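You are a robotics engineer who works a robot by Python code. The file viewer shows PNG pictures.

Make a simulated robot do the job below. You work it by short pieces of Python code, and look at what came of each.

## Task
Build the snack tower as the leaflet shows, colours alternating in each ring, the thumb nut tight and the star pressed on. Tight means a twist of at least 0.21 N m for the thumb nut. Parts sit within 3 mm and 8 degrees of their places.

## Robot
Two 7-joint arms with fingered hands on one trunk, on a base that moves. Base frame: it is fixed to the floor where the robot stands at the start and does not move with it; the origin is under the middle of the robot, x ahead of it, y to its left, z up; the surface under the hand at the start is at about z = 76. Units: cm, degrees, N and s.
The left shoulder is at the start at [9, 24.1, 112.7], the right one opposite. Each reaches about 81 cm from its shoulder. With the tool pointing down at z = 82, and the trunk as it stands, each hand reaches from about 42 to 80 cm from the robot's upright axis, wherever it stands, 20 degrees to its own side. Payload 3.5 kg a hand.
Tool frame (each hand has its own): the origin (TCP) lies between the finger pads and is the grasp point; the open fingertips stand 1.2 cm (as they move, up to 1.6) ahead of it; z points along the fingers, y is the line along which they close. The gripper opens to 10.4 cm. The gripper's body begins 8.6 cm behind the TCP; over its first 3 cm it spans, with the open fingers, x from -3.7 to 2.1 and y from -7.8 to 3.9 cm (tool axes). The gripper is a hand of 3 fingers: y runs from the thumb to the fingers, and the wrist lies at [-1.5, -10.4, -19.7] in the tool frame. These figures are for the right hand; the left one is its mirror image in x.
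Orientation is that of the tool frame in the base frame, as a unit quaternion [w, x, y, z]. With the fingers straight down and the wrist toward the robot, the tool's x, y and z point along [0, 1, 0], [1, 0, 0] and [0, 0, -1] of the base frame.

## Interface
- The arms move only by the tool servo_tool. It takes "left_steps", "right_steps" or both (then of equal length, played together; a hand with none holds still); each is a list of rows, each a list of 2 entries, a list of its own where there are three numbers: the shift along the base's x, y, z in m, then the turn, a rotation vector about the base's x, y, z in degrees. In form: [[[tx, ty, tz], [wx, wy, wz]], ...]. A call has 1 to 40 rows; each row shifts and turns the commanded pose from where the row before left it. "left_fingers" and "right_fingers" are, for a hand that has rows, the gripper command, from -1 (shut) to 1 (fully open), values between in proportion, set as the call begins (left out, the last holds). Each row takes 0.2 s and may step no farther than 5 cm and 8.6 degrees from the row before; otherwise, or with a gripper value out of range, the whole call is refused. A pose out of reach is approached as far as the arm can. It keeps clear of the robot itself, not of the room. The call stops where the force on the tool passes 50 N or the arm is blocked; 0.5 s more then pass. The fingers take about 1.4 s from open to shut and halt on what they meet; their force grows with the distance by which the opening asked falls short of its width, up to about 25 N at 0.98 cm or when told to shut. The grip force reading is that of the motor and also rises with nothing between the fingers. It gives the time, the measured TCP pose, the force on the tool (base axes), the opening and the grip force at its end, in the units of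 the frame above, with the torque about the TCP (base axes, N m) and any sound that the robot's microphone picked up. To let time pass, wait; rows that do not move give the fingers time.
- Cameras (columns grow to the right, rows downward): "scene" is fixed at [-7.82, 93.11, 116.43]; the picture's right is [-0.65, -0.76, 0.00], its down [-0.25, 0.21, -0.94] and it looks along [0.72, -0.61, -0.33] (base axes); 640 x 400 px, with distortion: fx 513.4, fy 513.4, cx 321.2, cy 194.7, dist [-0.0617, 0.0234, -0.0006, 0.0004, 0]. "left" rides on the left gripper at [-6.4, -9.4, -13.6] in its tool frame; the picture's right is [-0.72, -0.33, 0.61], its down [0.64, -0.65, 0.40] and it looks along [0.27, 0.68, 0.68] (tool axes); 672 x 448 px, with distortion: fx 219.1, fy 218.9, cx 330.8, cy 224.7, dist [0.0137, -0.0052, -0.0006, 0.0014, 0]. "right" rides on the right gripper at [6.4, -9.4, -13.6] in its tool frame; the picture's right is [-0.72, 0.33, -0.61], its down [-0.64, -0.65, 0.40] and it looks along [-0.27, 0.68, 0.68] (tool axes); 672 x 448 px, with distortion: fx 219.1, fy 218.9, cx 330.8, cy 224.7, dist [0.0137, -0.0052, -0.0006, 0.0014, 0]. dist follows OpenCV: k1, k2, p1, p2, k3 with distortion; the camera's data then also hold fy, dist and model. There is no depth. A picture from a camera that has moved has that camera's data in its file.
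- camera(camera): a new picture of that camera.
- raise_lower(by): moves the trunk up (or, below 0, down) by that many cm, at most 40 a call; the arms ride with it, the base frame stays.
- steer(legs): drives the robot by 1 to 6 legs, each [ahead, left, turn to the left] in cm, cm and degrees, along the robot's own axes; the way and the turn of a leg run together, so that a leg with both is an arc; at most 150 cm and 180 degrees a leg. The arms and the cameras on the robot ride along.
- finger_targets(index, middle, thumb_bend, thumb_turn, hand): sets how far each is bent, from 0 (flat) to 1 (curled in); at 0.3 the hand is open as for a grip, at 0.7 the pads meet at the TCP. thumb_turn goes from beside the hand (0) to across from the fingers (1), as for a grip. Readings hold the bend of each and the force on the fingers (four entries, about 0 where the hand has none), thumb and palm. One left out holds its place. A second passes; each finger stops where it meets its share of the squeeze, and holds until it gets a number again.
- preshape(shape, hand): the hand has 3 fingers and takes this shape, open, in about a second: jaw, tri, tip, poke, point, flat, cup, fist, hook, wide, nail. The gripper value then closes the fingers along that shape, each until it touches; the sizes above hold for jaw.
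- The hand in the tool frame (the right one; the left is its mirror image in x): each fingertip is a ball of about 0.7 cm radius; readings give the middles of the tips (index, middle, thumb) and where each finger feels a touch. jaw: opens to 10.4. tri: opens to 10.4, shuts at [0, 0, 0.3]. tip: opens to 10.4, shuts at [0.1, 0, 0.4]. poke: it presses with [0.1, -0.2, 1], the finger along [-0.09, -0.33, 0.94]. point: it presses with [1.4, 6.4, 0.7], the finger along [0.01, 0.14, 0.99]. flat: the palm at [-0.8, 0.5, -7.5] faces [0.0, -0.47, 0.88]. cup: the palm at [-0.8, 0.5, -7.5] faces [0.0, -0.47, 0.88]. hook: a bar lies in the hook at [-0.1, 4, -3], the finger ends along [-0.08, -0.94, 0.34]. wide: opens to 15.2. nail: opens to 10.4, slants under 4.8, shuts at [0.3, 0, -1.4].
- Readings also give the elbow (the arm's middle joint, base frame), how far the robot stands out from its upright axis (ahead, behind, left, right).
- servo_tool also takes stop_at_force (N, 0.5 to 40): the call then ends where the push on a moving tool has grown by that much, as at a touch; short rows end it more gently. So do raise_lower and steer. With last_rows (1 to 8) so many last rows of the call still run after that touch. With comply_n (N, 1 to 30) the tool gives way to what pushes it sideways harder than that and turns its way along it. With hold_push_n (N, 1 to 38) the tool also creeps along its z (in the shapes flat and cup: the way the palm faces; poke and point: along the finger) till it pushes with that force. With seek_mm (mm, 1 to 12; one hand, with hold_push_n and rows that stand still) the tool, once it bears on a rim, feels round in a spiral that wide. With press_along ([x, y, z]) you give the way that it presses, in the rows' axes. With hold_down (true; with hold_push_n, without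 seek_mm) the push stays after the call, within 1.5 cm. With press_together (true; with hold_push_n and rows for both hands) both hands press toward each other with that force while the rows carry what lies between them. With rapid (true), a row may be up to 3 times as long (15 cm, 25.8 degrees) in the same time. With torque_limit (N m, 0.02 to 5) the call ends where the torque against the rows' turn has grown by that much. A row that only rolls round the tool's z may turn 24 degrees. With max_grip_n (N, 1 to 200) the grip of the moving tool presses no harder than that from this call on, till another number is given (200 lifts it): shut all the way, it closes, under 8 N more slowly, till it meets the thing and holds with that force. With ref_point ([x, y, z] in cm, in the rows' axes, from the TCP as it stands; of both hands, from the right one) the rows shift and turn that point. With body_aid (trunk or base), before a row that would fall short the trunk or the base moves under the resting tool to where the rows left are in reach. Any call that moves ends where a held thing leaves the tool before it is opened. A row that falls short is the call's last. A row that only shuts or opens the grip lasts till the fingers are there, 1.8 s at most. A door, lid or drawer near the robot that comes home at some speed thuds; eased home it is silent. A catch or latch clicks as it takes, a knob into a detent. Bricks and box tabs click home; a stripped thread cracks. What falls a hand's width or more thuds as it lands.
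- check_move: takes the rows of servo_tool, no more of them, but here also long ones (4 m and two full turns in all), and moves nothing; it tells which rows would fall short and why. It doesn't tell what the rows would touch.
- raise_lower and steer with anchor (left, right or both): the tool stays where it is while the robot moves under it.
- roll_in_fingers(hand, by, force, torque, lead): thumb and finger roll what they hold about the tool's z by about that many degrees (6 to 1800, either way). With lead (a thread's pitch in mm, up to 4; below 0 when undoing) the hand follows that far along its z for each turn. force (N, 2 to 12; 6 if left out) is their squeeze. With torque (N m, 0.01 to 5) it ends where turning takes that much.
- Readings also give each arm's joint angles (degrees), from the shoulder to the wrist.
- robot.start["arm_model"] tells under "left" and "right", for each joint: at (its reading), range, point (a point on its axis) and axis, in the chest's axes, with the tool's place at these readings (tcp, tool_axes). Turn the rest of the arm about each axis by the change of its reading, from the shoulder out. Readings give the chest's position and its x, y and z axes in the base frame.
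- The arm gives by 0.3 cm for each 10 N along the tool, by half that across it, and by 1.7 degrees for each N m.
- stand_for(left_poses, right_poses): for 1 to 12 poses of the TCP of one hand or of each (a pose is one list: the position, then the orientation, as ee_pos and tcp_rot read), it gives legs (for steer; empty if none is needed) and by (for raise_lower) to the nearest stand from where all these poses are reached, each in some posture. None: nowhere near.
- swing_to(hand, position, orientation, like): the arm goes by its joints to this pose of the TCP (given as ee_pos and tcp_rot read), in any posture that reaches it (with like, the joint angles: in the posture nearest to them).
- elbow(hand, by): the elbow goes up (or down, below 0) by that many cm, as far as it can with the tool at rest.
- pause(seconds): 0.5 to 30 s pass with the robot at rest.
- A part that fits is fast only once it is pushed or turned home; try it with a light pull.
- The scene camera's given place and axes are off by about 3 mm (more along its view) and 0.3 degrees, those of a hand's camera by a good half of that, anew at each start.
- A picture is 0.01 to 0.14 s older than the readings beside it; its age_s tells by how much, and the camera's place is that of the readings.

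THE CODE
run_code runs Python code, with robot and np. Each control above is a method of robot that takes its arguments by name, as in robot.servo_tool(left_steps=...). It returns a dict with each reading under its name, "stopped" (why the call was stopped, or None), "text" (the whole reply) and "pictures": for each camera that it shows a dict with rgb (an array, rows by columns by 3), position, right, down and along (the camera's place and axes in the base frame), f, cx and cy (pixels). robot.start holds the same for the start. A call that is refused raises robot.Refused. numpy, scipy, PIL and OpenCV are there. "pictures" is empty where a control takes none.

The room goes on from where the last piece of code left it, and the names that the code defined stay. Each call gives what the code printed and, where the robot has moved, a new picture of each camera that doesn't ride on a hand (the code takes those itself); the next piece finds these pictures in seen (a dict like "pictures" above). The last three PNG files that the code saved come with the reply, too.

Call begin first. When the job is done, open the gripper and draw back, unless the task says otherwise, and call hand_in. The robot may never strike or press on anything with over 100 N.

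Request:
begin()

```text
The code runs in /workdir/runs/start0.
time_s: 0.0
left_ee_pos: [35.01, 44.72, 106.92]
left_tcp_rot: [0.0, 0.707, 0.707, -0.001]
left_force: [-0.1, -0.3, -0.1]
left_ft_torque: [0.05, 0.01, 0.03]
left_finger_gap: 10.37
left_gripper_force: 0.1
left_shape: jaw
left_bend: [0.3, 0.3, 0.3, 0.97]
left_finger forces: [0.0, 0.0, 0.0, 0.1, 0.0, 0.1]
left_fingertips: [[-0.61, 5.78, 0.32], [1.06, 5.85, 0.44], [-0.03, -5.93, 0.17]]
left_joint angles: [7.3, 68.3, 56.8, 128.5, 85.4, -110.7, 21.1]
left_elbow: [9.95, 52.94, 103.78]
right_ee_pos: [50.57, 3.92, 109.41]
right_tcp_rot: [0.0, 0.707, 0.707, 0.0]
right_force: [0.0, 0.5, 0.4]
right_ft_torque: [-0.01, 0.01, 0.01]
right_finger_gap: 10.35
right_gripper_force: 0.1
right_shape: jaw
right_bend: [0.3, 0.3, 0.3, 0.97]
right_finger forces: [0.1, 0.0, 0.0, 0.0, 0.1, 0.1]
right_fingertips: [[0.64, 5.86, 0.34], [-1.12, 5.97, 0.35], [-0.01, -5.92, 0.23]]
right_joint angles: [103.8, 0.9, -61.1, 93.6, 53.3, -115.2, 75.1]
right_elbow: [39.16, -22.1, 115.47]
trunk travel left (down, up): [-22.5, 52.9]
robot x, y, heading: [0.01, -0.21, 0.3]
stands out: [58.1, 24.0, 59.6, 30.5]
chest position: [7.06, -0.0, 112.98]
chest axes: [[0.9807, 0.0, -0.1953], [0.0, 1.0, 0.0], [0.1953, 0.0, 0.9807]]
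at 0 s; pictures: scene
```

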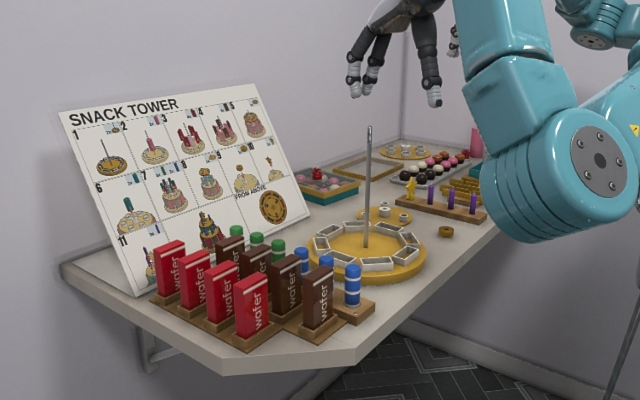

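```python
from PIL import Image
import cv2, os
def save(p,name,scale=1):
    im=Image.fromarray(p['rgb'])
    if scale!=1: im=im.resize((int(im.width*scale),int(im.height*scale)),Image.LANCZOS)
    im.save(name)
print(robot.start.keys())
for c in ['left','right','scene']:
    r=robot.camera(camera=c)
    p=r['pictures'][c]
    print({k:v for k,v in p.items() if k!='rgb'})
    save(p,c+'.png',2)
print(robot.start['arm_model'])
```

```text
dict_keys(['stopped', 'text', 'time_s', 'left_ee_pos', 'left_tcp_rot', 'left_force', 'left_ft_torque', 'left_finger_gap', 'left_gripper_force', 'left_shape', 'left_bend', 'left_finger forces', 'left_fingertips', 'left_joint angles', 'left_elbow', 'right_ee_pos', 'right_tcp_rot', 'right_force', 'right_ft_torque', 'right_finger_gap', 'right_gripper_force', 'right_shape', 'right_bend', 'right_finger forces', 'right_fingertips', 'right_joint angles', 'right_elbow', 'trunk travel left (down, up)', 'robot x, y, heading', 'stands out', 'chest position', 'chest axes', 'pictures', 'arm_model'])
{'position': array([ 25.48,  38.32, 120.47]), 'right': array([-0.3279, -0.7202, -0.6114]), 'down': array([-0.6534,  0.6403, -0.4039]), 'along': array([ 0.6823,  0.2672, -0.6805]), 'f': 219.1, 'cx': 330.8, 'cy': 224.7, 'fy': 218.9, 'dist': array([ 0.0137, -0.0052, -0.0006,  0.0014,  0.    ]), 'model': 'radial', 'age_s': 0.022}
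{'position': array([ 41.05,  10.39, 122.74]), 'right': array([ 0.3248, -0.7188,  0.6146]), 'down': array([-0.6534, -0.6404, -0.4035]), 'along': array([ 0.6836, -0.2706, -0.6778]), 'f': 219.1, 'cx': 330.8, 'cy': 224.7, 'fy': 218.9, 'dist': array([ 0.0137, -0.0052, -0.0006,  0.0014,  0.    ]), 'model': 'radial', 'age_s': 0.017}
{'position': array([ -7.82,  93.11, 116.43]), 'right': array([-0.6476, -0.762 ,  0.    ]), 'down': array([-0.2502,  0.2126, -0.9446]), 'along': array([ 0.7198, -0.6117, -0.3283]), 'f': 513.4, 'cx': 321.2, 'cy': 194.7, 'fy': 513.4, 'dist': array([-0.0617,  0.0234, -0.0006,  0.0004,  0.    ]), 'model': 'radial', 'age_s': 0.06}
{'left': {'at': [7.32, 68.27, 56.81, 128.54, 85.4, -110.66, 21.1], 'range': [[-66.0, 170.0], [-23.0, 147.0], [-147.0, 147.0], [2.0, 144.0], [-164.0, 164.0], [-115.0, 115.0], [-172.0, 172.0]], 'point': [[2.0, 17.35, 0.0], [2.0, 24.05, 0.0], [2.43, 32.46, -3.32], [4.7, 52.96, -8.66], [8.43, 52.6, -0.08], [14.45, 46.24, 16.7], [18.55, 46.23, 13.04]], 'axis': [[0.0, -1.0, 0.0], [0.9919, 0.0, 0.1274], [-0.0472, -0.929, 0.3672], [0.8948, -0.2026, -0.3977], [-0.3178, 0.3364, -0.8865], [-0.2406, -0.9329, -0.2678], [-0.7459, 0.0012, 0.666]], 'slides': [False, False, False, False, False, False, False], 'tcp': [28.53, 44.7, -0.61], 'tool_axes': [[0.001, 1.0, -0.0008], [0.9808, -0.0008, 0.1949], [0.1949, -0.001, -0.9808]]}, 'right': {'at': [103.75, 0.93, -61.11, 93.61, 53.32, -115.16, 75.08], 'range': [[-66.0, 170.0], [-23.0, 147.0], [-147.0, 147.0], [2.0, 144.0], [-164.0, 164.0], [-115.0, 115.0], [-172.0, 172.0]], 'point': [[2.0, -17.35, 0.0], [2.0, -24.05, 0.0], [10.79, -24.2, 2.15], [31.0, -22.03, 8.53], [32.33, -14.12, 13.36], [29.26, 2.43, 22.01], [33.37, 2.43, 18.35]], 'axis': [[0.0, -1.0, 0.0], [0.2377, 0.0, -0.9713], [0.9712, -0.0163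, 0.2377], [-0.2158, -0.4831, 0.8486], [-0.1618, 0.8747, 0.4568], [0.6434, -0.2574, 0.7209], [0.746, -0.0003, -0.6659]], 'slides': [False, False, False, False, False, False, False], 'tcp': [43.35, 3.94, 4.7], 'tool_axes': [[0.0002, 1.0, -0.0003], [0.9808, -0.0001, 0.195], [0.195, -0.0003, -0.9808]]}}
at 0 s; pictures: left.png, right.png, scene.png
```

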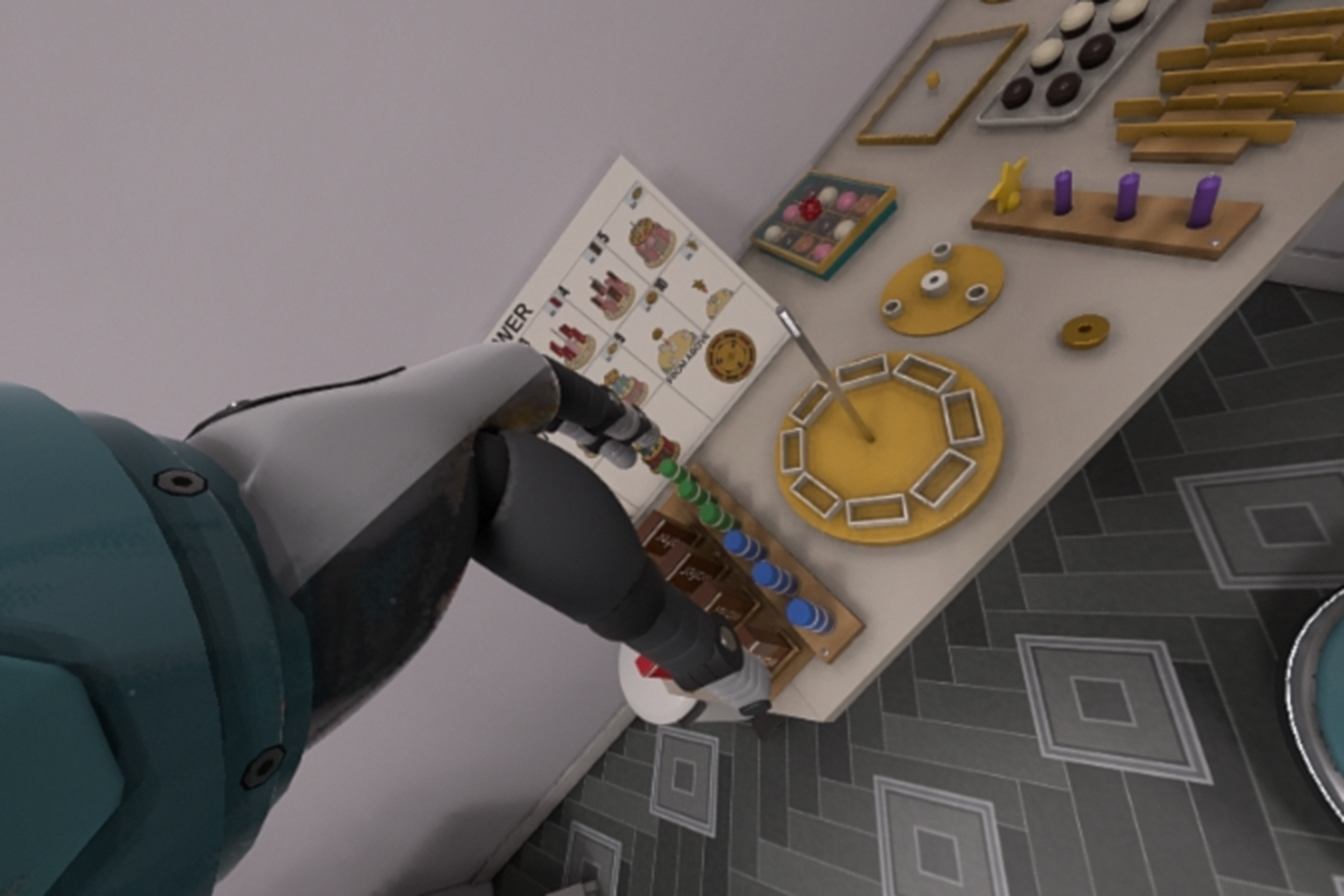

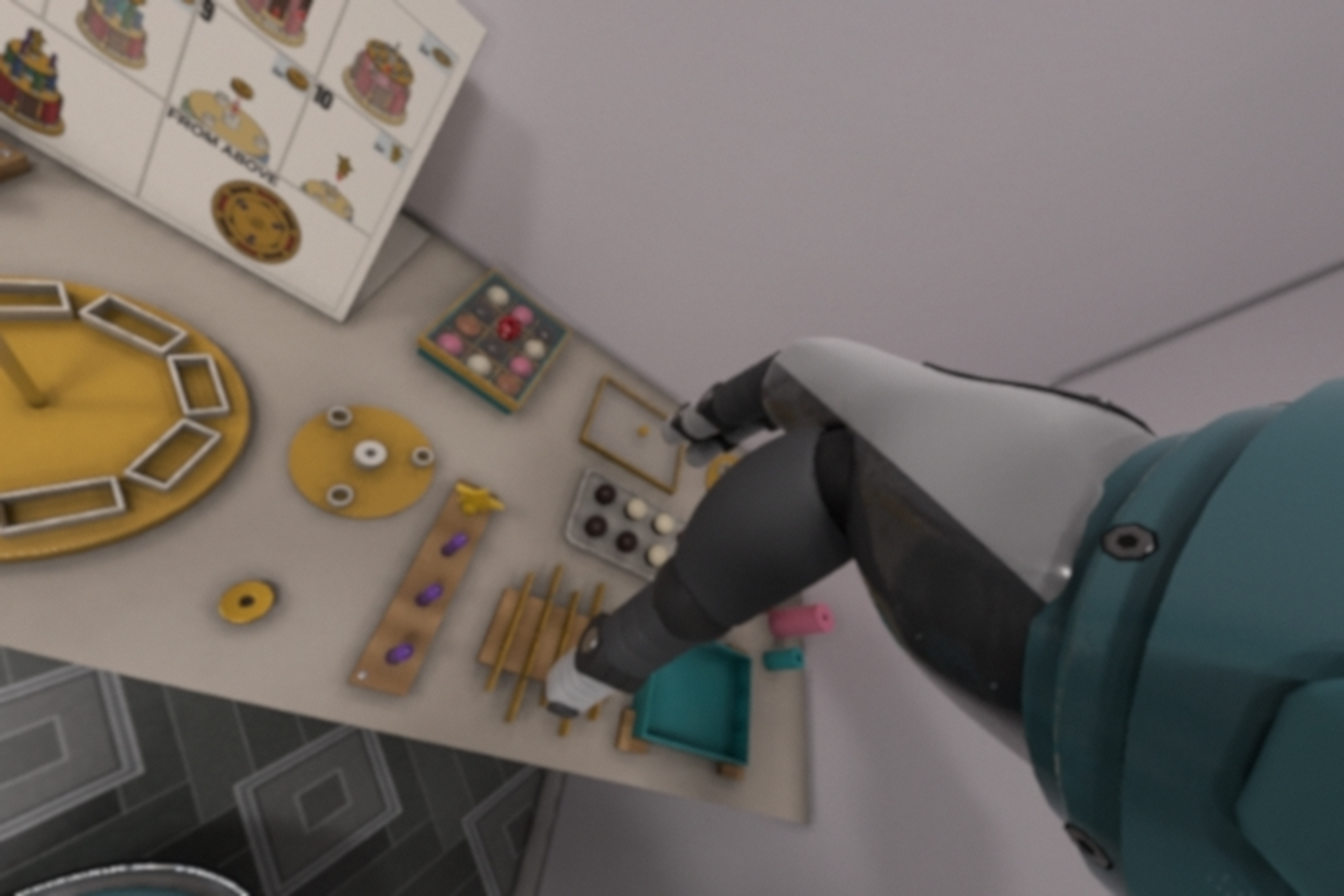

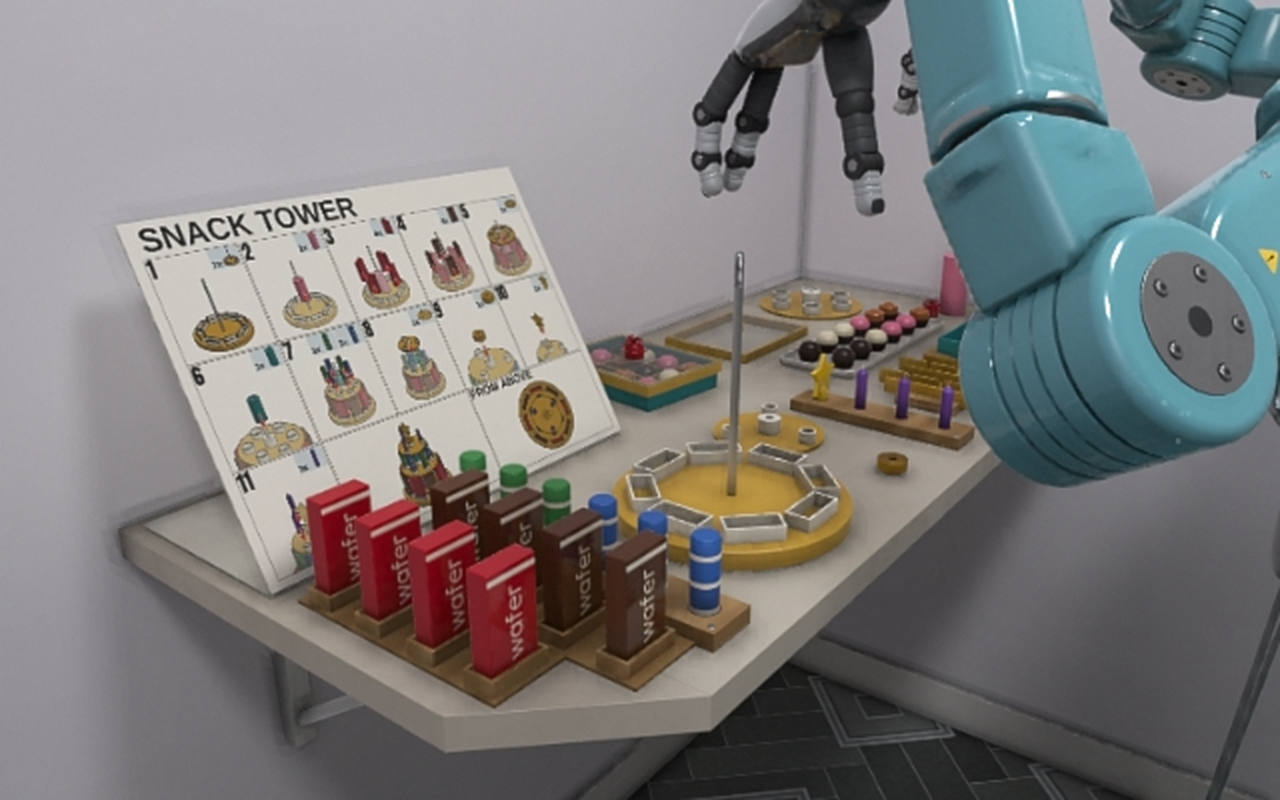

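```python
from scipy.spatial.transform import Rotation as Rot
import pickle
np.set_printoptions(precision=2,suppress=True,linewidth=150)
def K_of(p): return np.array([[p['f'],0,p['cx']],[0,p.get('fy',p['f']),p['cy']],[0,0,1.]])
def Rc(p):
    R=np.array([p['right'],p['down'],p['along']],float)
    u,s,vt=np.linalg.svd(R); return u@vt
def proj(p,X):
    X=np.asarray(X,float); sh=X.shape[:-1]
    Y=(X.reshape(-1,3)-p['position'])@Rc(p).T
    x=Y[:,0]/Y[:,2]; y=Y[:,1]/Y[:,2]
    k1,k2,p1,p2,k3=p['dist']; r2=x*x+y*y
    rad=1+k1*r2+k2*r2**2+k3*r2**3
    xd=x*rad+2*p1*x*y+p2*(r2+2*x*x); yd=y*rad+p1*(r2+2*y*y)+2*p2*x*y
    u=p['f']*xd+p['cx']; v=p['fy']*yd+p['cy']
    bad=(Y[:,2]<=0.1)|(r2>5.0)
    u[bad]=-1e4; v[bad]=-1e4
    return np.stack([u,v],-1).reshape(sh+(2,))
def ray(p,uv):
    uv=np.asarray(uv,float).reshape(-1,1,2)
    n=cv2.undistortPointsIter(uv,K_of(p),np.array(p['dist'],float),None,None,(cv2.TERM_CRITERIA_COUNT|cv2.TERM_CRITERIA_EPS,50,1e-9)).reshape(-1,2)
    d=np.c_[n,np.ones(len(n))]@Rc(p)
    return (d/np.linalg.norm(d,axis=1,keepdims=True)).squeeze()
def onz(p,uv,z):
    d=np.atleast_2d(ray(p,uv)); t=(z-p['position'][2])/d[:,2]
    return (p['position']+d*t[:,None]).squeeze()
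def tri(obs):
    A=np.zeros((3,3));b=np.zeros(3)
    for p,uv in obs:
        d=ray(p,uv); M=np.eye(3)-np.outer(d,d); A+=M; b+=M@p['position']
    X=np.linalg.solve(A,b)
    return X,[np.round(proj(p,X)-uv,1) for p,uv in obs]
def ortho(p,z,x0,x1,y0,y1,s=20,grid=5,name=None):
    # picture: up = +x, left = +y
    xs=x1-(np.arange(int((x1-x0)*s))+.5)/s; ys=y1-(np.arange(int((y1-y0)*s))+.5)/s
    XX,YY=np.meshgrid(xs,ys,indexing='ij')
    uv=proj(p,np.stack([XX,YY,np.full_like(XX,z)],-1)).astype(np.float32)
    im=cv2.remap(p['rgb'],uv[...,0],uv[...,1],cv2.INTER_CUBIC)
    if grid:
        im=np.ascontiguousarray(im)
        for x in np.arange(np.ceil(x0/grid)*grid,x1+1e-6,grid):
            r=int(round((x1-x)*s-.5))
            cv2.putText(im,'%g'%x,(2,r-2),0,0.4,(0,255,255),1)
            for y in np.arange(np.ceil(y0/grid)*grid,y1+1e-6,grid):
                c=int(round((y1-y)*s-.5)); cv2.drawMarker(im,(c,r),(0,255,255),cv2.MARKER_CROSS,7,1)
        for y in np.arange(np.ceil(y0/grid)*grid,y1+1e-6,grid):
            c=int(round((y1-y)*s-.5)); cv2.putText(im,'%g'%y,(c+2,12),0,0.4,(0,255,255),1)
    if name: Image.fromarray(im).save(name)
    return im
def cam(c):
    return robot.camera(camera=c)['pictures'][c]
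L0=cam('left');R0=cam('right');S0=cam('scene')
ortho(L0,76,20,85,-45,75,11,name='a.png');ortho(R0,76,20,85,-55,65,11,name='b.png');ortho(S0,76,20,85,-45,75,11,name='c.png')
```

```text
at 0 s; pictures: a.png, b.png, c.png
```

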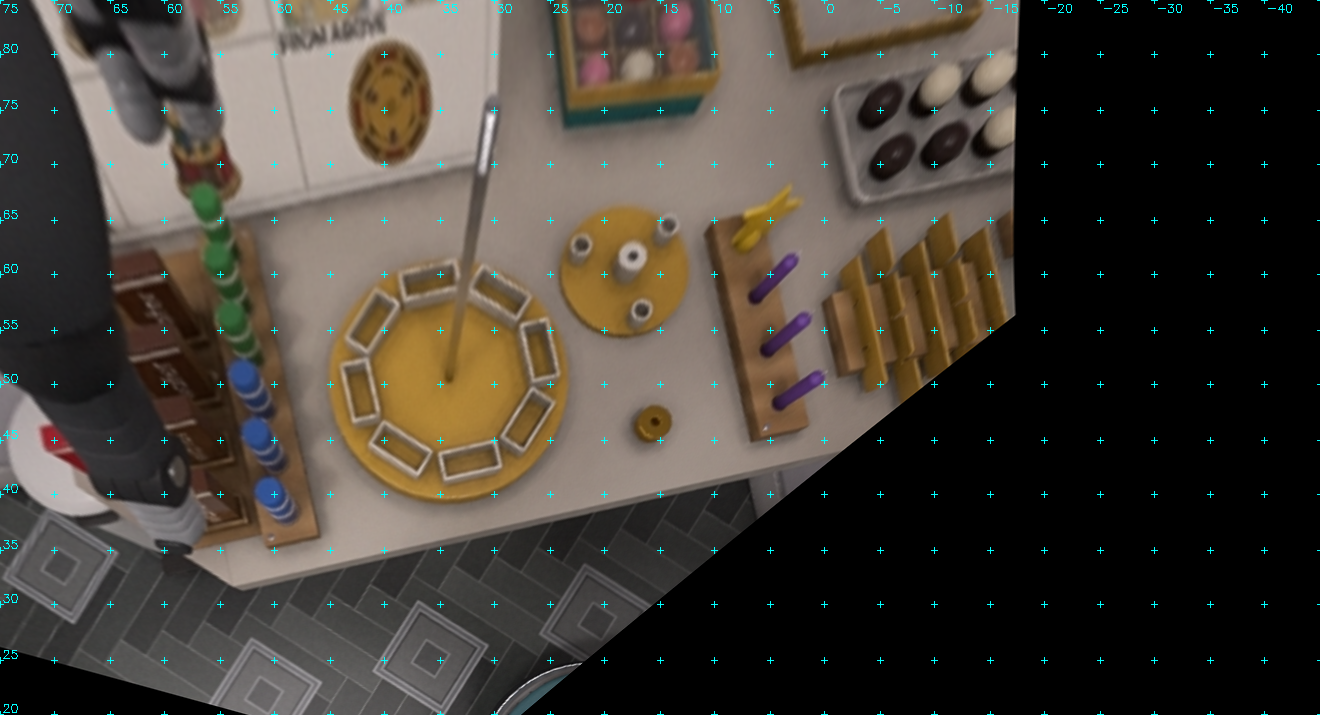

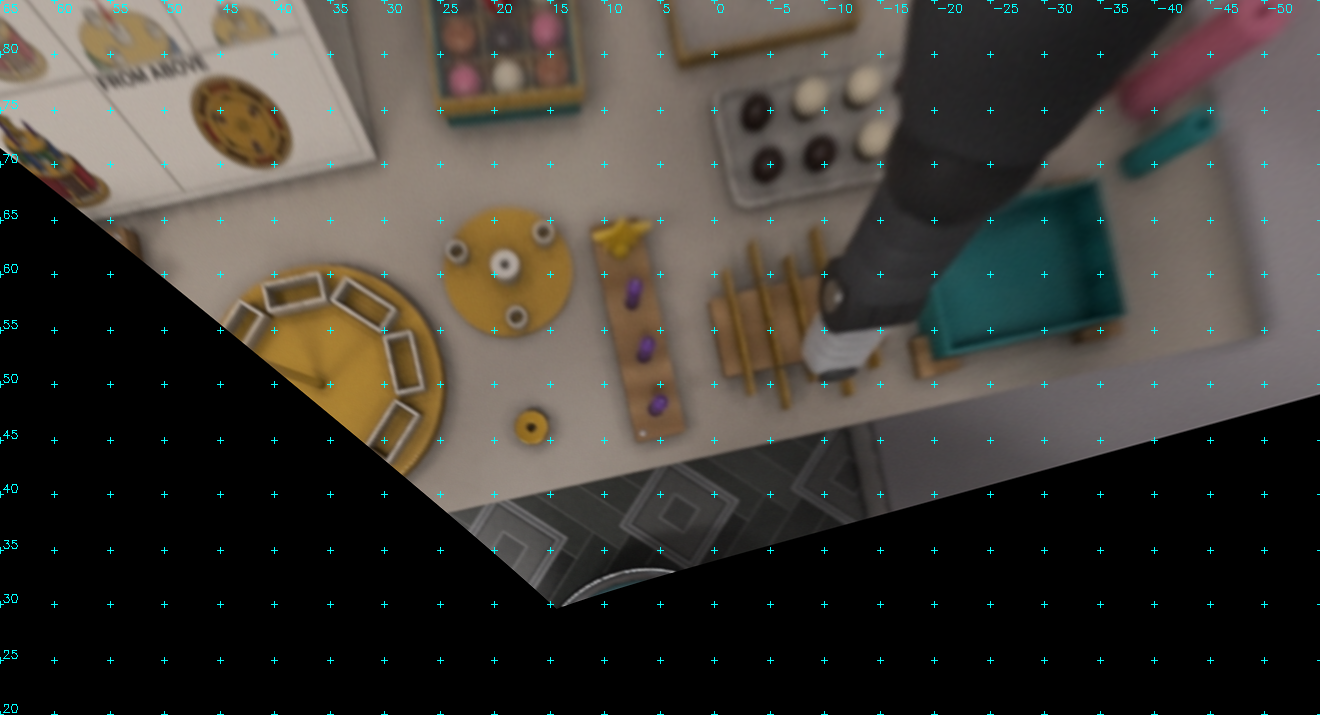

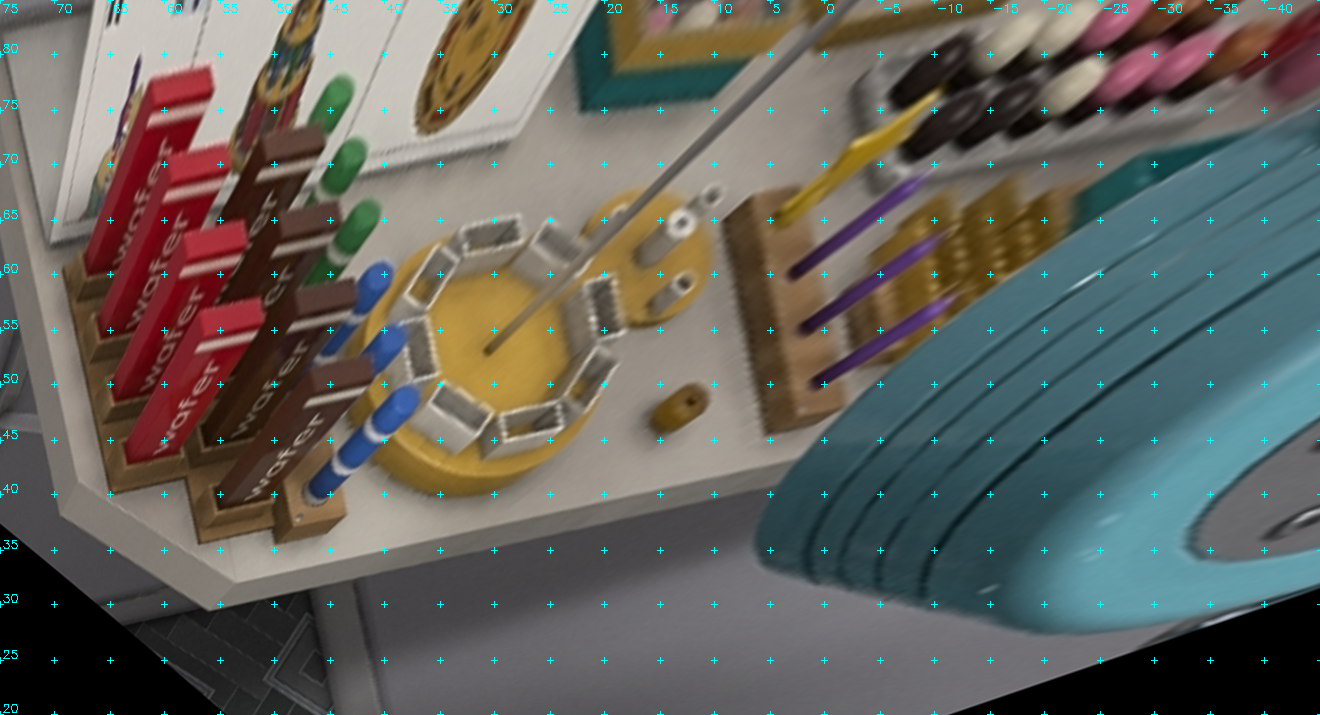

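```python
h=lambda u,v,s=2:((u+.5)/s-.5,(v+.5)/s-.5)
print('leaf TR',tri([(S0,h(509,167)),(L0,h(621,156)),(R0,h(487,31))]))
print('leaf BR',tri([(S0,h(621,434)),(R0,h(343,320))]))
print('leaf BL',onz(S0,h(273,593),76))
print('rod top',tri([(S0,h(740,253)),(L0,h(781,309))]))
print('rod bot',tri([(S0,h(731,493)),(L0,h(870,437)),(R0,h(39,402))]))
print('nut',tri([(S0,h(893,458)),(L0,h(1086,330)),(R0,h(246,602))]))
print('top plate hub',tri([(S0,h(769,416)),(L0,h(935,282)),(R0,h(370,454))]))
def state():
    global ST
    ST=robot.pause(seconds=0.5); return ST
def q2R(q): return Rot.from_quat([q[1],q[2],q[3],q[0]])
def R2q(R):
    q=R.as_quat(); return [float(q[3]),float(q[0]),float(q[1]),float(q[2])]
r=state()
print(r['text'])
```

```text
leaf TR (array([ 84.1 ,  33.41, 102.9 ]), [array([-0.,  2.]), array([-0.8, -2.5]), array([-1.1, -0.8])])
leaf BR (array([69.97, 30.25, 76.97]), [array([-0.9, -0.8]), array([-0.3,  1.2])])
leaf BL [62.96 70.31 76.  ]
rod top (array([48.94, 34.52, 99.72]), [array([0.7, 0.6]), array([-1. , -0.4])])
rod bot (array([49.51, 34.35, 78.51]), [array([-0.3, -0.2]), array([-0.4, -0.1]), array([-0.3,  1. ])])
nut (array([45.67, 16.38, 78.02]), [array([-0.7,  0.3]), array([-0. , -0.9]), array([-1.1,  1.2])])
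top plate hub (array([59.54, 18.64, 78.71]), [array([0.2, 1.1]), array([-0.4, -1.7]), array([-1.2,  0.1])])
time_s: 0.5
left_ee_pos: [35.01, 44.72, 106.92]
left_tcp_rot: [0.0, 0.707, 0.707, -0.001]
left_force: [-0.5, 0.7, -0.5]
left_mean force: [-0.13, -0.07, -0.11]
left_ft_torque: [0.02, 0.01, -0.02]
left_finger_gap: 10.37
left_gripper_force: 0.1
left_shape: jaw
left_bend: [0.3, 0.3, 0.3, 0.97]
left_finger forces: [0.1, 0.0, 0.0, 0.0, 0.0, 0.0]
left_fingertips: [[-0.61, 5.78, 0.32], [1.06, 5.85, 0.44], [-0.03, -5.93, 0.17]]
left_joint angles: [7.3, 68.3, 56.8, 128.5, 85.4, -110.7, 21.1]
left_elbow: [9.95, 52.94, 103.78]
right_ee_pos: [50.56, 3.92, 109.4]
right_tcp_rot: [0.0, 0.707, 0.707, 0.0]
right_force: [0.2, -0.2, -0.2]
right_mean force: [0.03, -0.17, 0.04]
right_ft_torque: [-0.03, -0.02, -0.01]
right_finger_gap: 10.35
right_gripper_force: 0.1
right_shape: jaw
right_bend: [0.3, 0.3, 0.3, 0.97]
right_finger forces: [0.0, 0.1, 0.0, 0.1, 0.0, 0.0]
right_fingertips: [[0.64, 5.86, 0.34], [-1.12, 5.97, 0.35], [-0.01, -5.92, 0.23]]
right_joint angles: [103.7, 0.9, -61.1, 93.6, 53.3, -115.2, 75.1]
right_elbow: [39.16, -22.1, 115.47]
trunk travel left (down, up): [-22.5, 52.9]
robot x, y, heading: [0.01, -0.21, 0.3]
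stands out: [58.1, 24.0, 59.6, 30.5]
chest position: [7.06, -0.0, 112.98]
chest axes: [[0.9807, 0.0, -0.1953], [0.0, 1.0, 0.0], [0.1953, 0.0, 0.9807]]
at 1 s; pictures: scene
```

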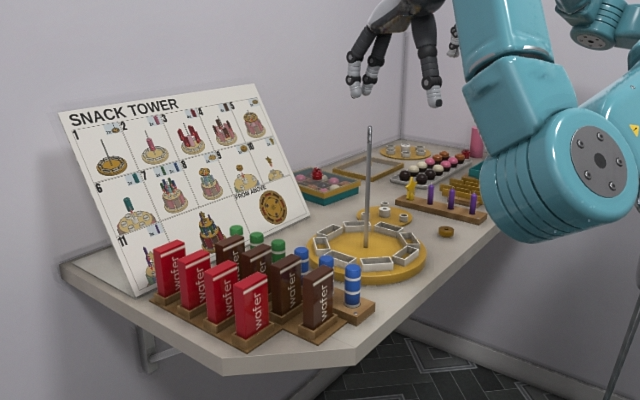

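```python
LOG=[]
def upd(r):
    global ST
    ST={**ST,**{k:v for k,v in r.items() if k!='pictures'}}; LOG.append(r['text']); return r
def pos(hd): return np.array(ST[hd+'_ee_pos'],float)
def rot(hd): return q2R(ST[hd+'_tcp_rot'])
RD=Rot.from_matrix(np.array([[0,1,0],[1,0,0],[0,0,-1.]]).T)
def down(yaw=0,pitch=0,roll=0):
    # yaw about z; pitch>0: fingertips swing forward (away from wrist side); roll about the forward axis
    return Rot.from_euler('z',yaw,degrees=True)*Rot.from_euler('y',-pitch,degrees=True)*Rot.from_euler('x',roll,degrees=True)*RD
def rows_to(p0,R0_,p1,R1,step=3.0,dstep=6.0,nmin=1):
    d=np.array(p1,float)-p0; w=(R1*R0_.inv()).as_rotvec(degrees=True)
    n=int(max(nmin,np.ceil(np.linalg.norm(d)/step),np.ceil(np.linalg.norm(w)/dstep)))
    return [[list(map(float,d/n/100)),list(map(float,w/n))] for _ in range(n)]
def path_rows(hd,wps,step=3.0,dstep=6.0):
    p,R=pos(hd),rot(hd); rows=[]
    for wp in wps:
        p1,R1=wp
        if p1 is None: p1=p
        if R1 is None: R1=R
        rows+=rows_to(p,R,p1,R1,step,dstep); p,R=np.array(p1,float),R1
    return rows
def brief(hd,r=None):
    s=ST
    R=rot(hd).as_matrix()
    print(hd,'pos',pos(hd),'yaw %.1f'%np.degrees(np.arctan2(R[1,1],R[0,1])),'z',R[:,2].round(3),'F',s[hd+'_force'],'gap',s[hd+'_finger_gap'],'gf',s[hd+'_gripper_force'],'J',s[hd+'_joint angles'],'elb',s[hd+'_elbow'],'stop:',s['stopped'])
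def chk(hd,wps):
    rows=path_rows(hd,wps,step=5,dstep=10)
    if len(rows)>40: rows=path_rows(hd,wps,step=10,dstep=20)
    r=robot.check_move(**{hd+'_steps':rows}); return r['text']
def go(hd,wps,step=3.0,dstep=6.0,fingers=None,quiet=False,**kw):
    if isinstance(wps,tuple): wps=[wps]
    rows=path_rows(hd,wps,step,dstep)
    for i in range(0,len(rows),40):
        a={hd+'_steps':rows[i:i+40]}
        if fingers is not None: a[hd+'_fingers']=fingers
        r=upd(robot.servo_tool(**a,**kw))
        if r['stopped']: break
    if not quiet or r['stopped']: brief(hd)
    return r
print(chk('left',[([45,58,107],None),([60,64,100],down(0,10))]))
```

```text
every row is in reach
left fingertips at the last pose, as now bent (base frame): [[65.7, 63.4, 100.7], [65.8, 65.1, 100.7], [54.1, 64.0, 98.8]]
at 1 s; pictures: scene
```

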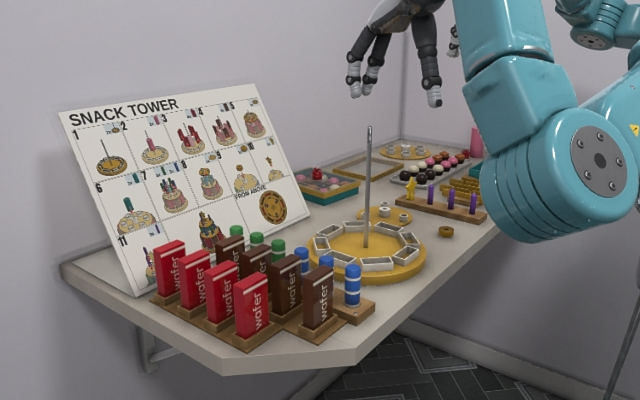

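```python
go('left',[([45,58,107],None),([60,64,100],down(0,10))])
BL=np.array([62.96,70.31,76.3]);BR=np.array([70.2,30.4,76.3]);TR=np.array([84.1,33.4,102.9])
def plane(p,o,eu,ev,u0,u1,v0,v1,s,name=None):
    us=u0+(np.arange(int((u1-u0)*s))+.5)/s; vs=v1-(np.arange(int((v1-v0)*s))+.5)/s
    VV,UU=np.meshgrid(vs,us,indexing='ij')
    X=o+UU[...,None]*eu+VV[...,None]*ev
    uv=proj(p,X).astype(np.float32)
    im=cv2.remap(p['rgb'],uv[...,0],uv[...,1],cv2.INTER_CUBIC)
    if name: Image.fromarray(im).save(name)
    return im
nrm=lambda v:np.array(v,float)/np.linalg.norm(v)
leu=nrm(BR-BL); lev=TR-BR; lev=nrm(lev-leu*(lev@leu))
L1=cam('left'); save(L1,'a.png',2)
plane(L1,BL,leu,lev,-1,42,-1,31,32,'b.png');plane(S0,BL,leu,lev,-1,42,-1,31,32,'c.png');
```

```text
left pos [59.72 63.97 99.94] yaw -0.2 z [ 0.17 -0.   -0.98] F [-0.2, 0.6, 0.2] gap 10.39 gf 0.1 J [-46.8, 114.5, 41.8, 45.4, 139.5, -45.5, -38.6] elb [22.34, 50.64, 118.39] stop: None
at 4 s; pictures: scene, a.png, b.png, c.png
```

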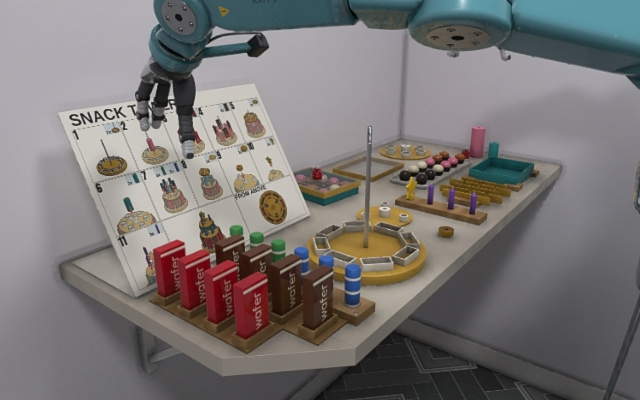

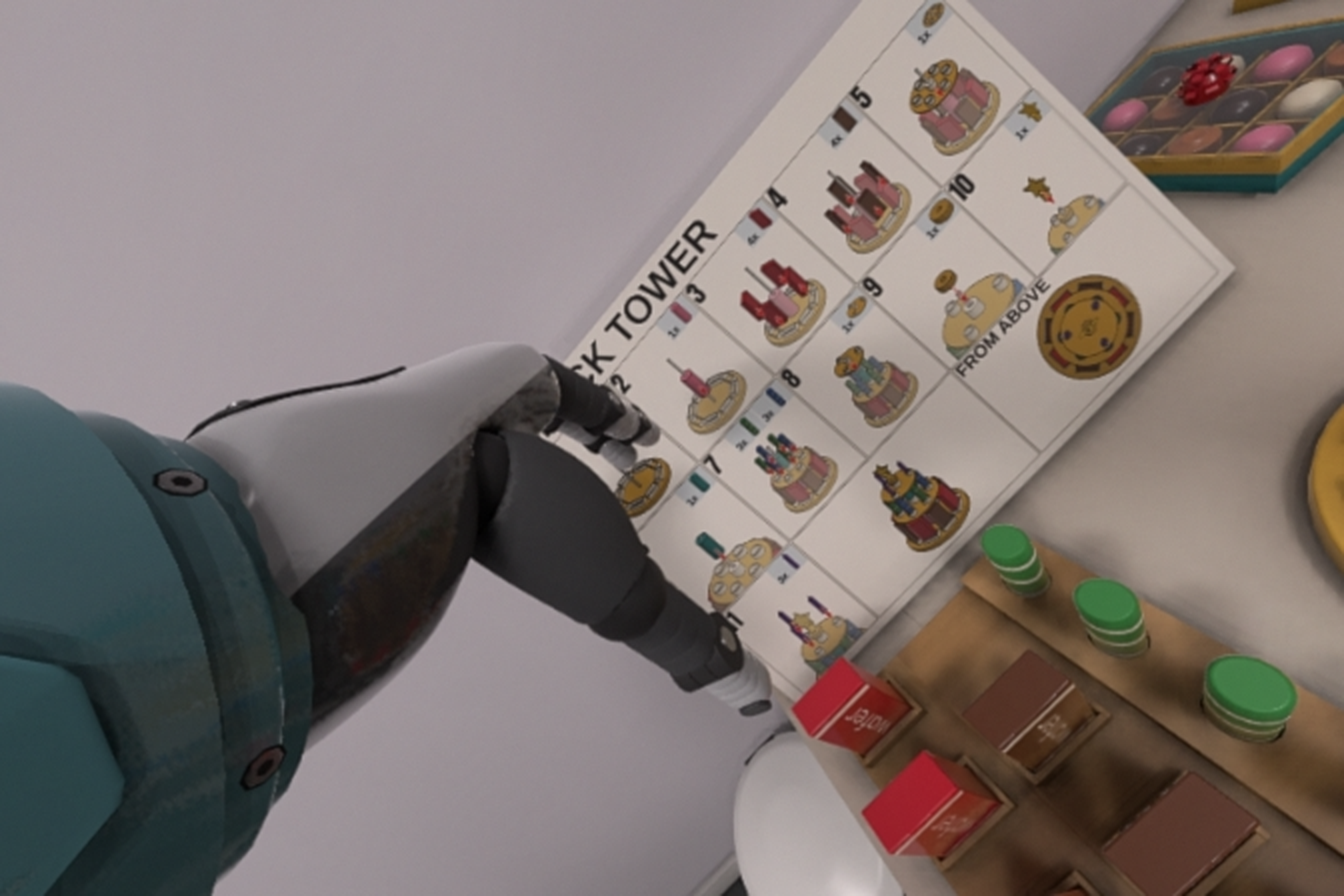

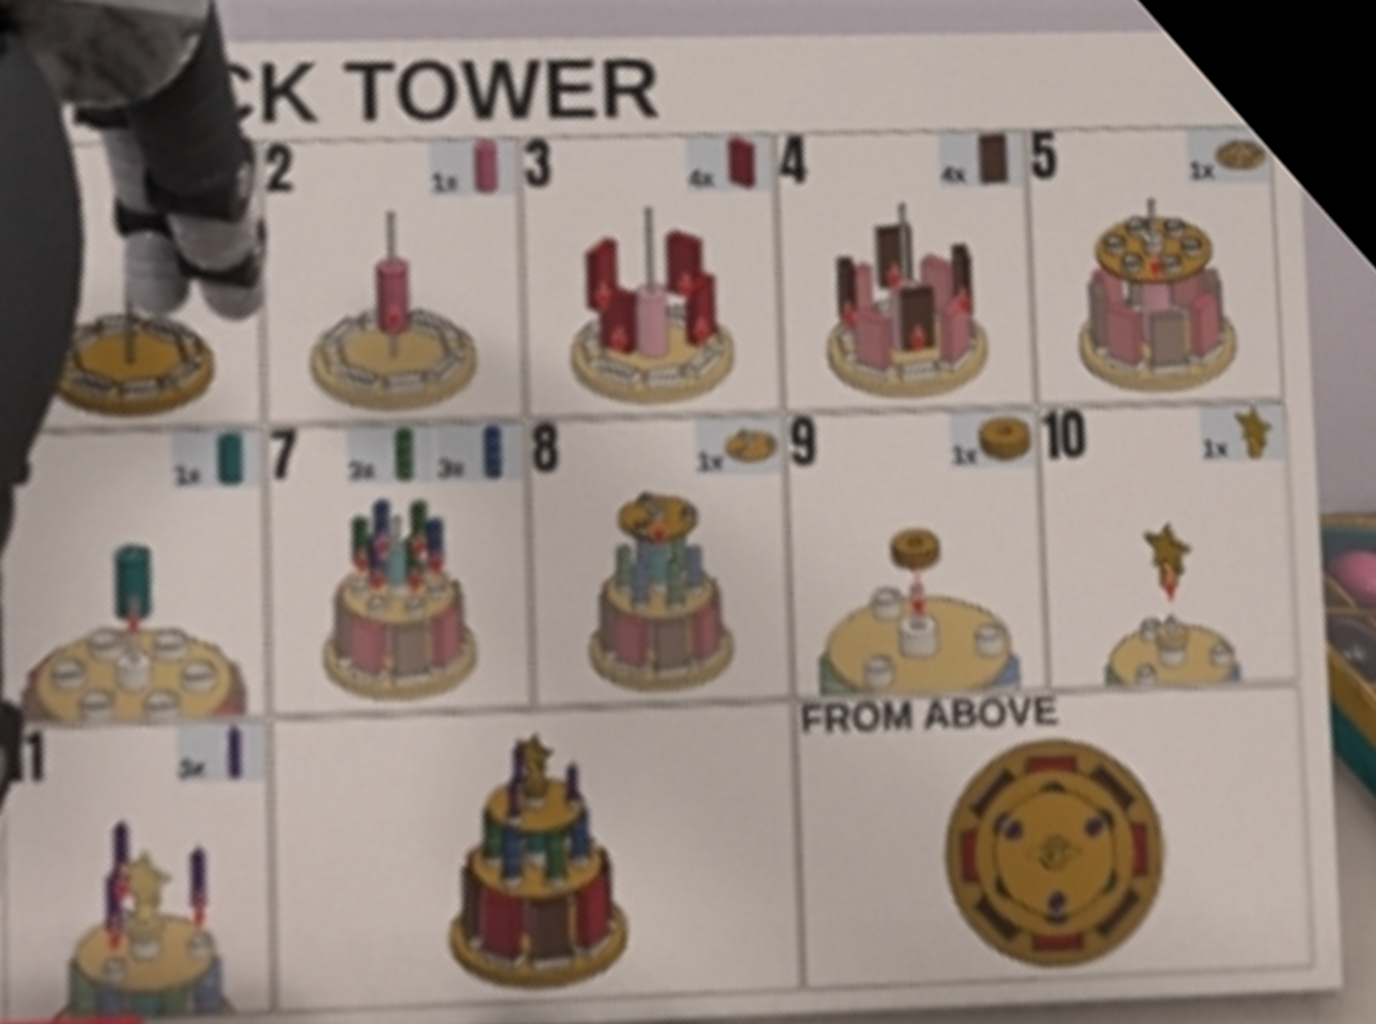

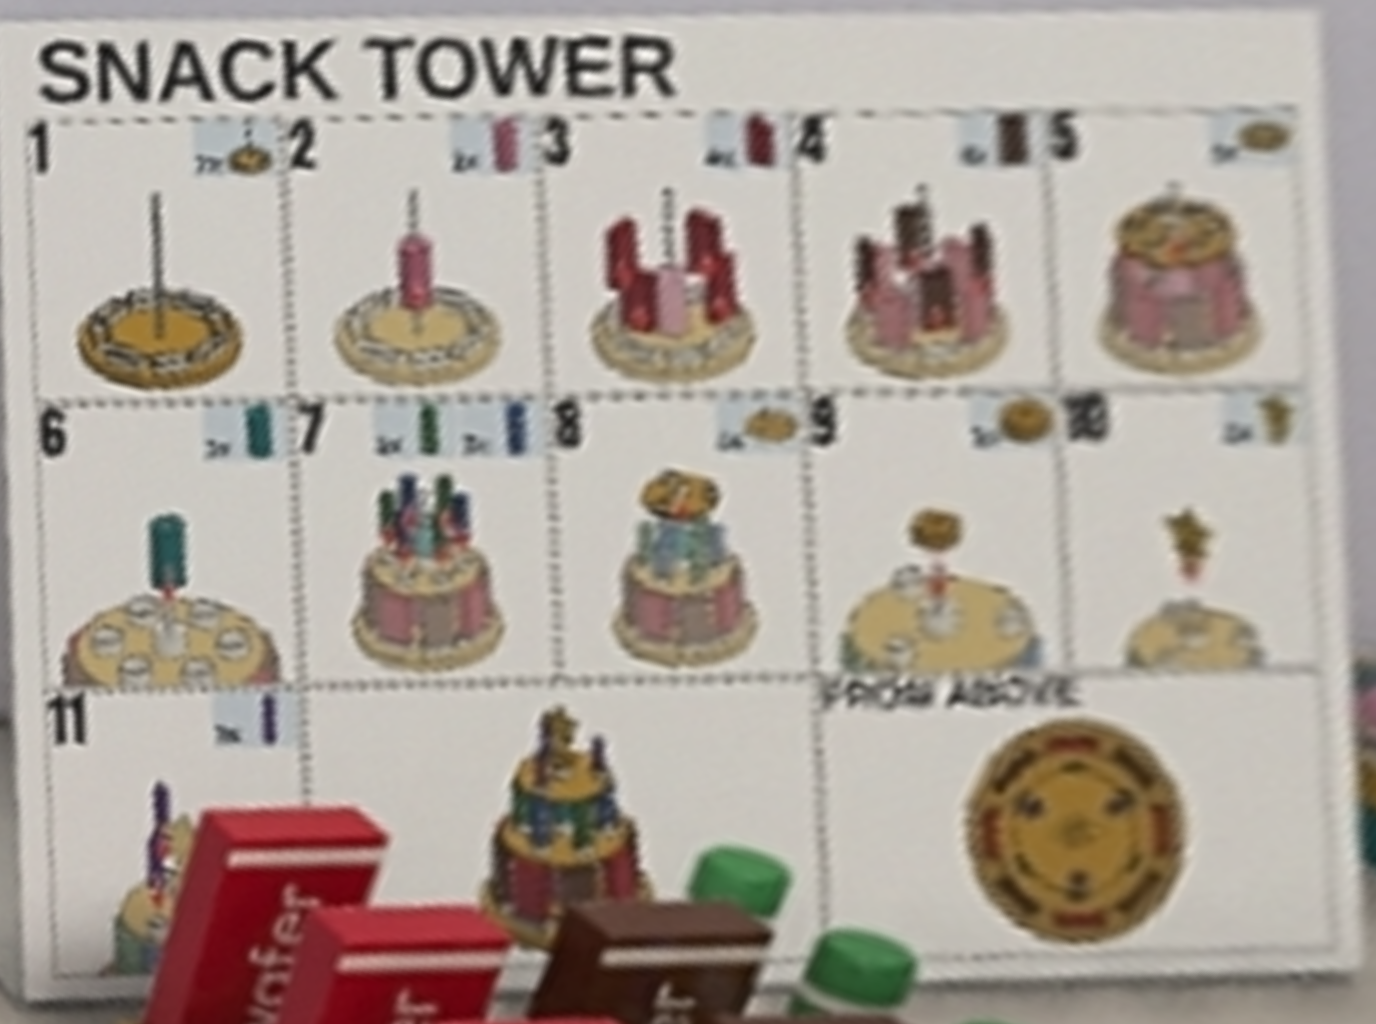

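```python
PICS=[]
def snap(c,tag=''):
    r=robot.camera(camera=c); p=r['pictures'][c]; p=dict(p); p['cam']=c; p['tag']=tag
    if c!='scene':
        if c+'_ee_pos' in r: upd(r)
        p['tcp']=pos(c); p['q']=ST[c+'_tcp_rot']
    p['base']=ST['robot x, y, heading']
    PICS.append(p); p['i']=len(PICS)-1
    return p
r=robot.camera(camera='left'); print(r['text']); print(r.keys())
upd(robot.pause(seconds=0.5)); brief('left'); print(ST['chest position'],ST['robot x, y, heading'])
p=snap('left')
for wp in [([52,72,104],down(10,0)),([44,70,104],down(0,-10)),([44,56,106],down(10,-10)),([52,50,108],down(20,-10))]:
    print(chk('left',[wp]))
```

```text
taken
dict_keys(['stopped', 'text', 'taken', 'pictures'])
left pos [59.82 63.78 99.9 ] yaw -0.2 z [ 0.17 -0.   -0.98] F [-0.6, -0.7, 0.5] gap 10.39 gf 0.1 J [-46.9, 114.6, 41.8, 45.4, 139.5, -45.5, -38.6] elb [22.34, 50.64, 118.39] stop: None
[7.15, 0.0, 113.0] [0.01, -0.21, 0.3]
left hand would fall short: row 3 (row 3: the arm is stretched; short by 1.5 cm and 2.0 degrees; no clear posture reaches the last pose from here; it does with the base 10.0 cm ahead and 0.0 to the left; it does with the tool turned by [12.0, -9.0, 0.0] degrees about the base axes; with body_aid the robot looks for a place from which the rows are in reach)
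left fingertips at the last pose, as now bent (base frame): [[57.9, 72.6, 103.8], [57.7, 74.3, 103.7], [46.3, 71.1, 103.9]]
every row is in reach
left fingertips at the last pose, as now bent (base frame): [[49.7, 69.6, 102.8], [49.8, 71.3, 102.6], [38.2, 70.1, 104.9]]
every row is in reach
left fingertips at the last pose, as now bent (base frame): [[49.8, 56.6, 104.7], [49.5, 58.3, 104.6], [38.3, 55.1, 106.9]]
every row is in reach
left fingertips at the last pose, as now bent (base frame): [[57.6, 51.6, 106.8], [57.1, 53.2, 106.6], [46.6, 48.1, 108.9]]
at 4 s; pictures: scene
```

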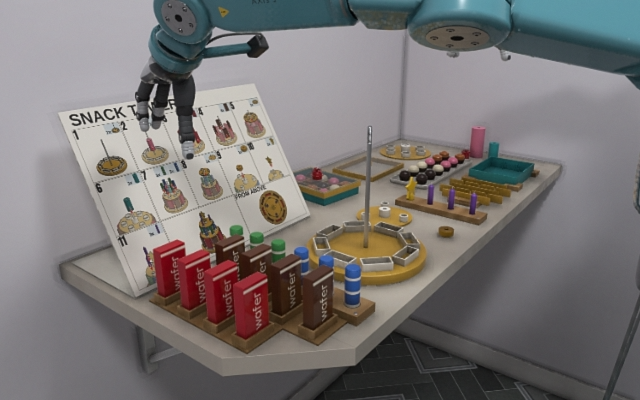

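```python
def look(hd,wp,tag='',**kw):
    r=go(hd,wp,**kw); upd(robot.pause(seconds=0.5)); p=snap(hd,tag); return p
ps=[]
for wp in [([52,68,102],down(0,0)),([44,70,102],down(0,-10)),([44,56,106],down(10,-10)),([52,50,108],down(20,-10))]:
    ps.append(look('left',wp)); print(ps[-1]['tcp'],ps[-1]['position'])
def mosaic(ps,name,cols=2,scale=1):
    ims=[p['rgb'] if isinstance(p,dict) else p for p in ps]
    while len(ims)%cols: ims.append(np.zeros_like(ims[0]))
    im=np.vstack([np.hstack(ims[i:i+cols]) for i in range(0,len(ims),cols)])
    if scale!=1: im=cv2.resize(im,None,fx=scale,fy=scale,interpolation=cv2.INTER_CUBIC)
    Image.fromarray(im).save(name)
mosaic(ps,'a.png')
```

```text
left pos [ 52.11  68.3  102.15] yaw 0.2 z [-0.  0. -1.] F [-0.1, 0.2, -0.9] gap 10.39 gf 0.1 J [-40.0, 113.5, 38.4, 36.0, 134.2, -63.8, -41.5] elb [21.02, 50.93, 119.38] stop: None
[ 52.08  68.32 102.14] [ 42.88  61.71 115.59]
left pos [ 44.06  70.07 102.07] yaw 0.3 z [-0.17  0.01 -0.98] F [0.7, 0.0, -0.5] gap 10.39 gf 0.1 J [-23.0, 106.4, 30.8, 43.4, 119.0, -74.6, -38.2] elb [16.69, 52.72, 119.64] stop: None
[ 44.07  70.05 102.07] [ 37.05  63.57 116.91]
left pos [ 43.92  55.69 106.05] yaw 9.9 z [-0.17 -0.03 -0.98] F [-0.4, -0.7, -0.3] gap 10.39 gf 0.0 J [9.7, 92.3, 27.2, 91.2, 87.5, -88.9, 11.2] elb [11.54, 54.36, 115.17] stop: None
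[ 43.92  55.72 106.03] [ 38.24  48.25 120.91]
left pos [ 52.19  49.9  107.83] yaw 20.2 z [-0.16 -0.06 -0.98] F [0.2, -0.8, 0.1] gap 10.39 gf 0.1 J [-14.1, 116.3, 31.9, 84.2, 100.2, -72.2, 29.9] elb [17.2, 50.09, 125.05] stop: None
[ 52.19  49.91 107.83] [ 47.82  41.81 122.96]
at 11 s; pictures: scene, a.png
```

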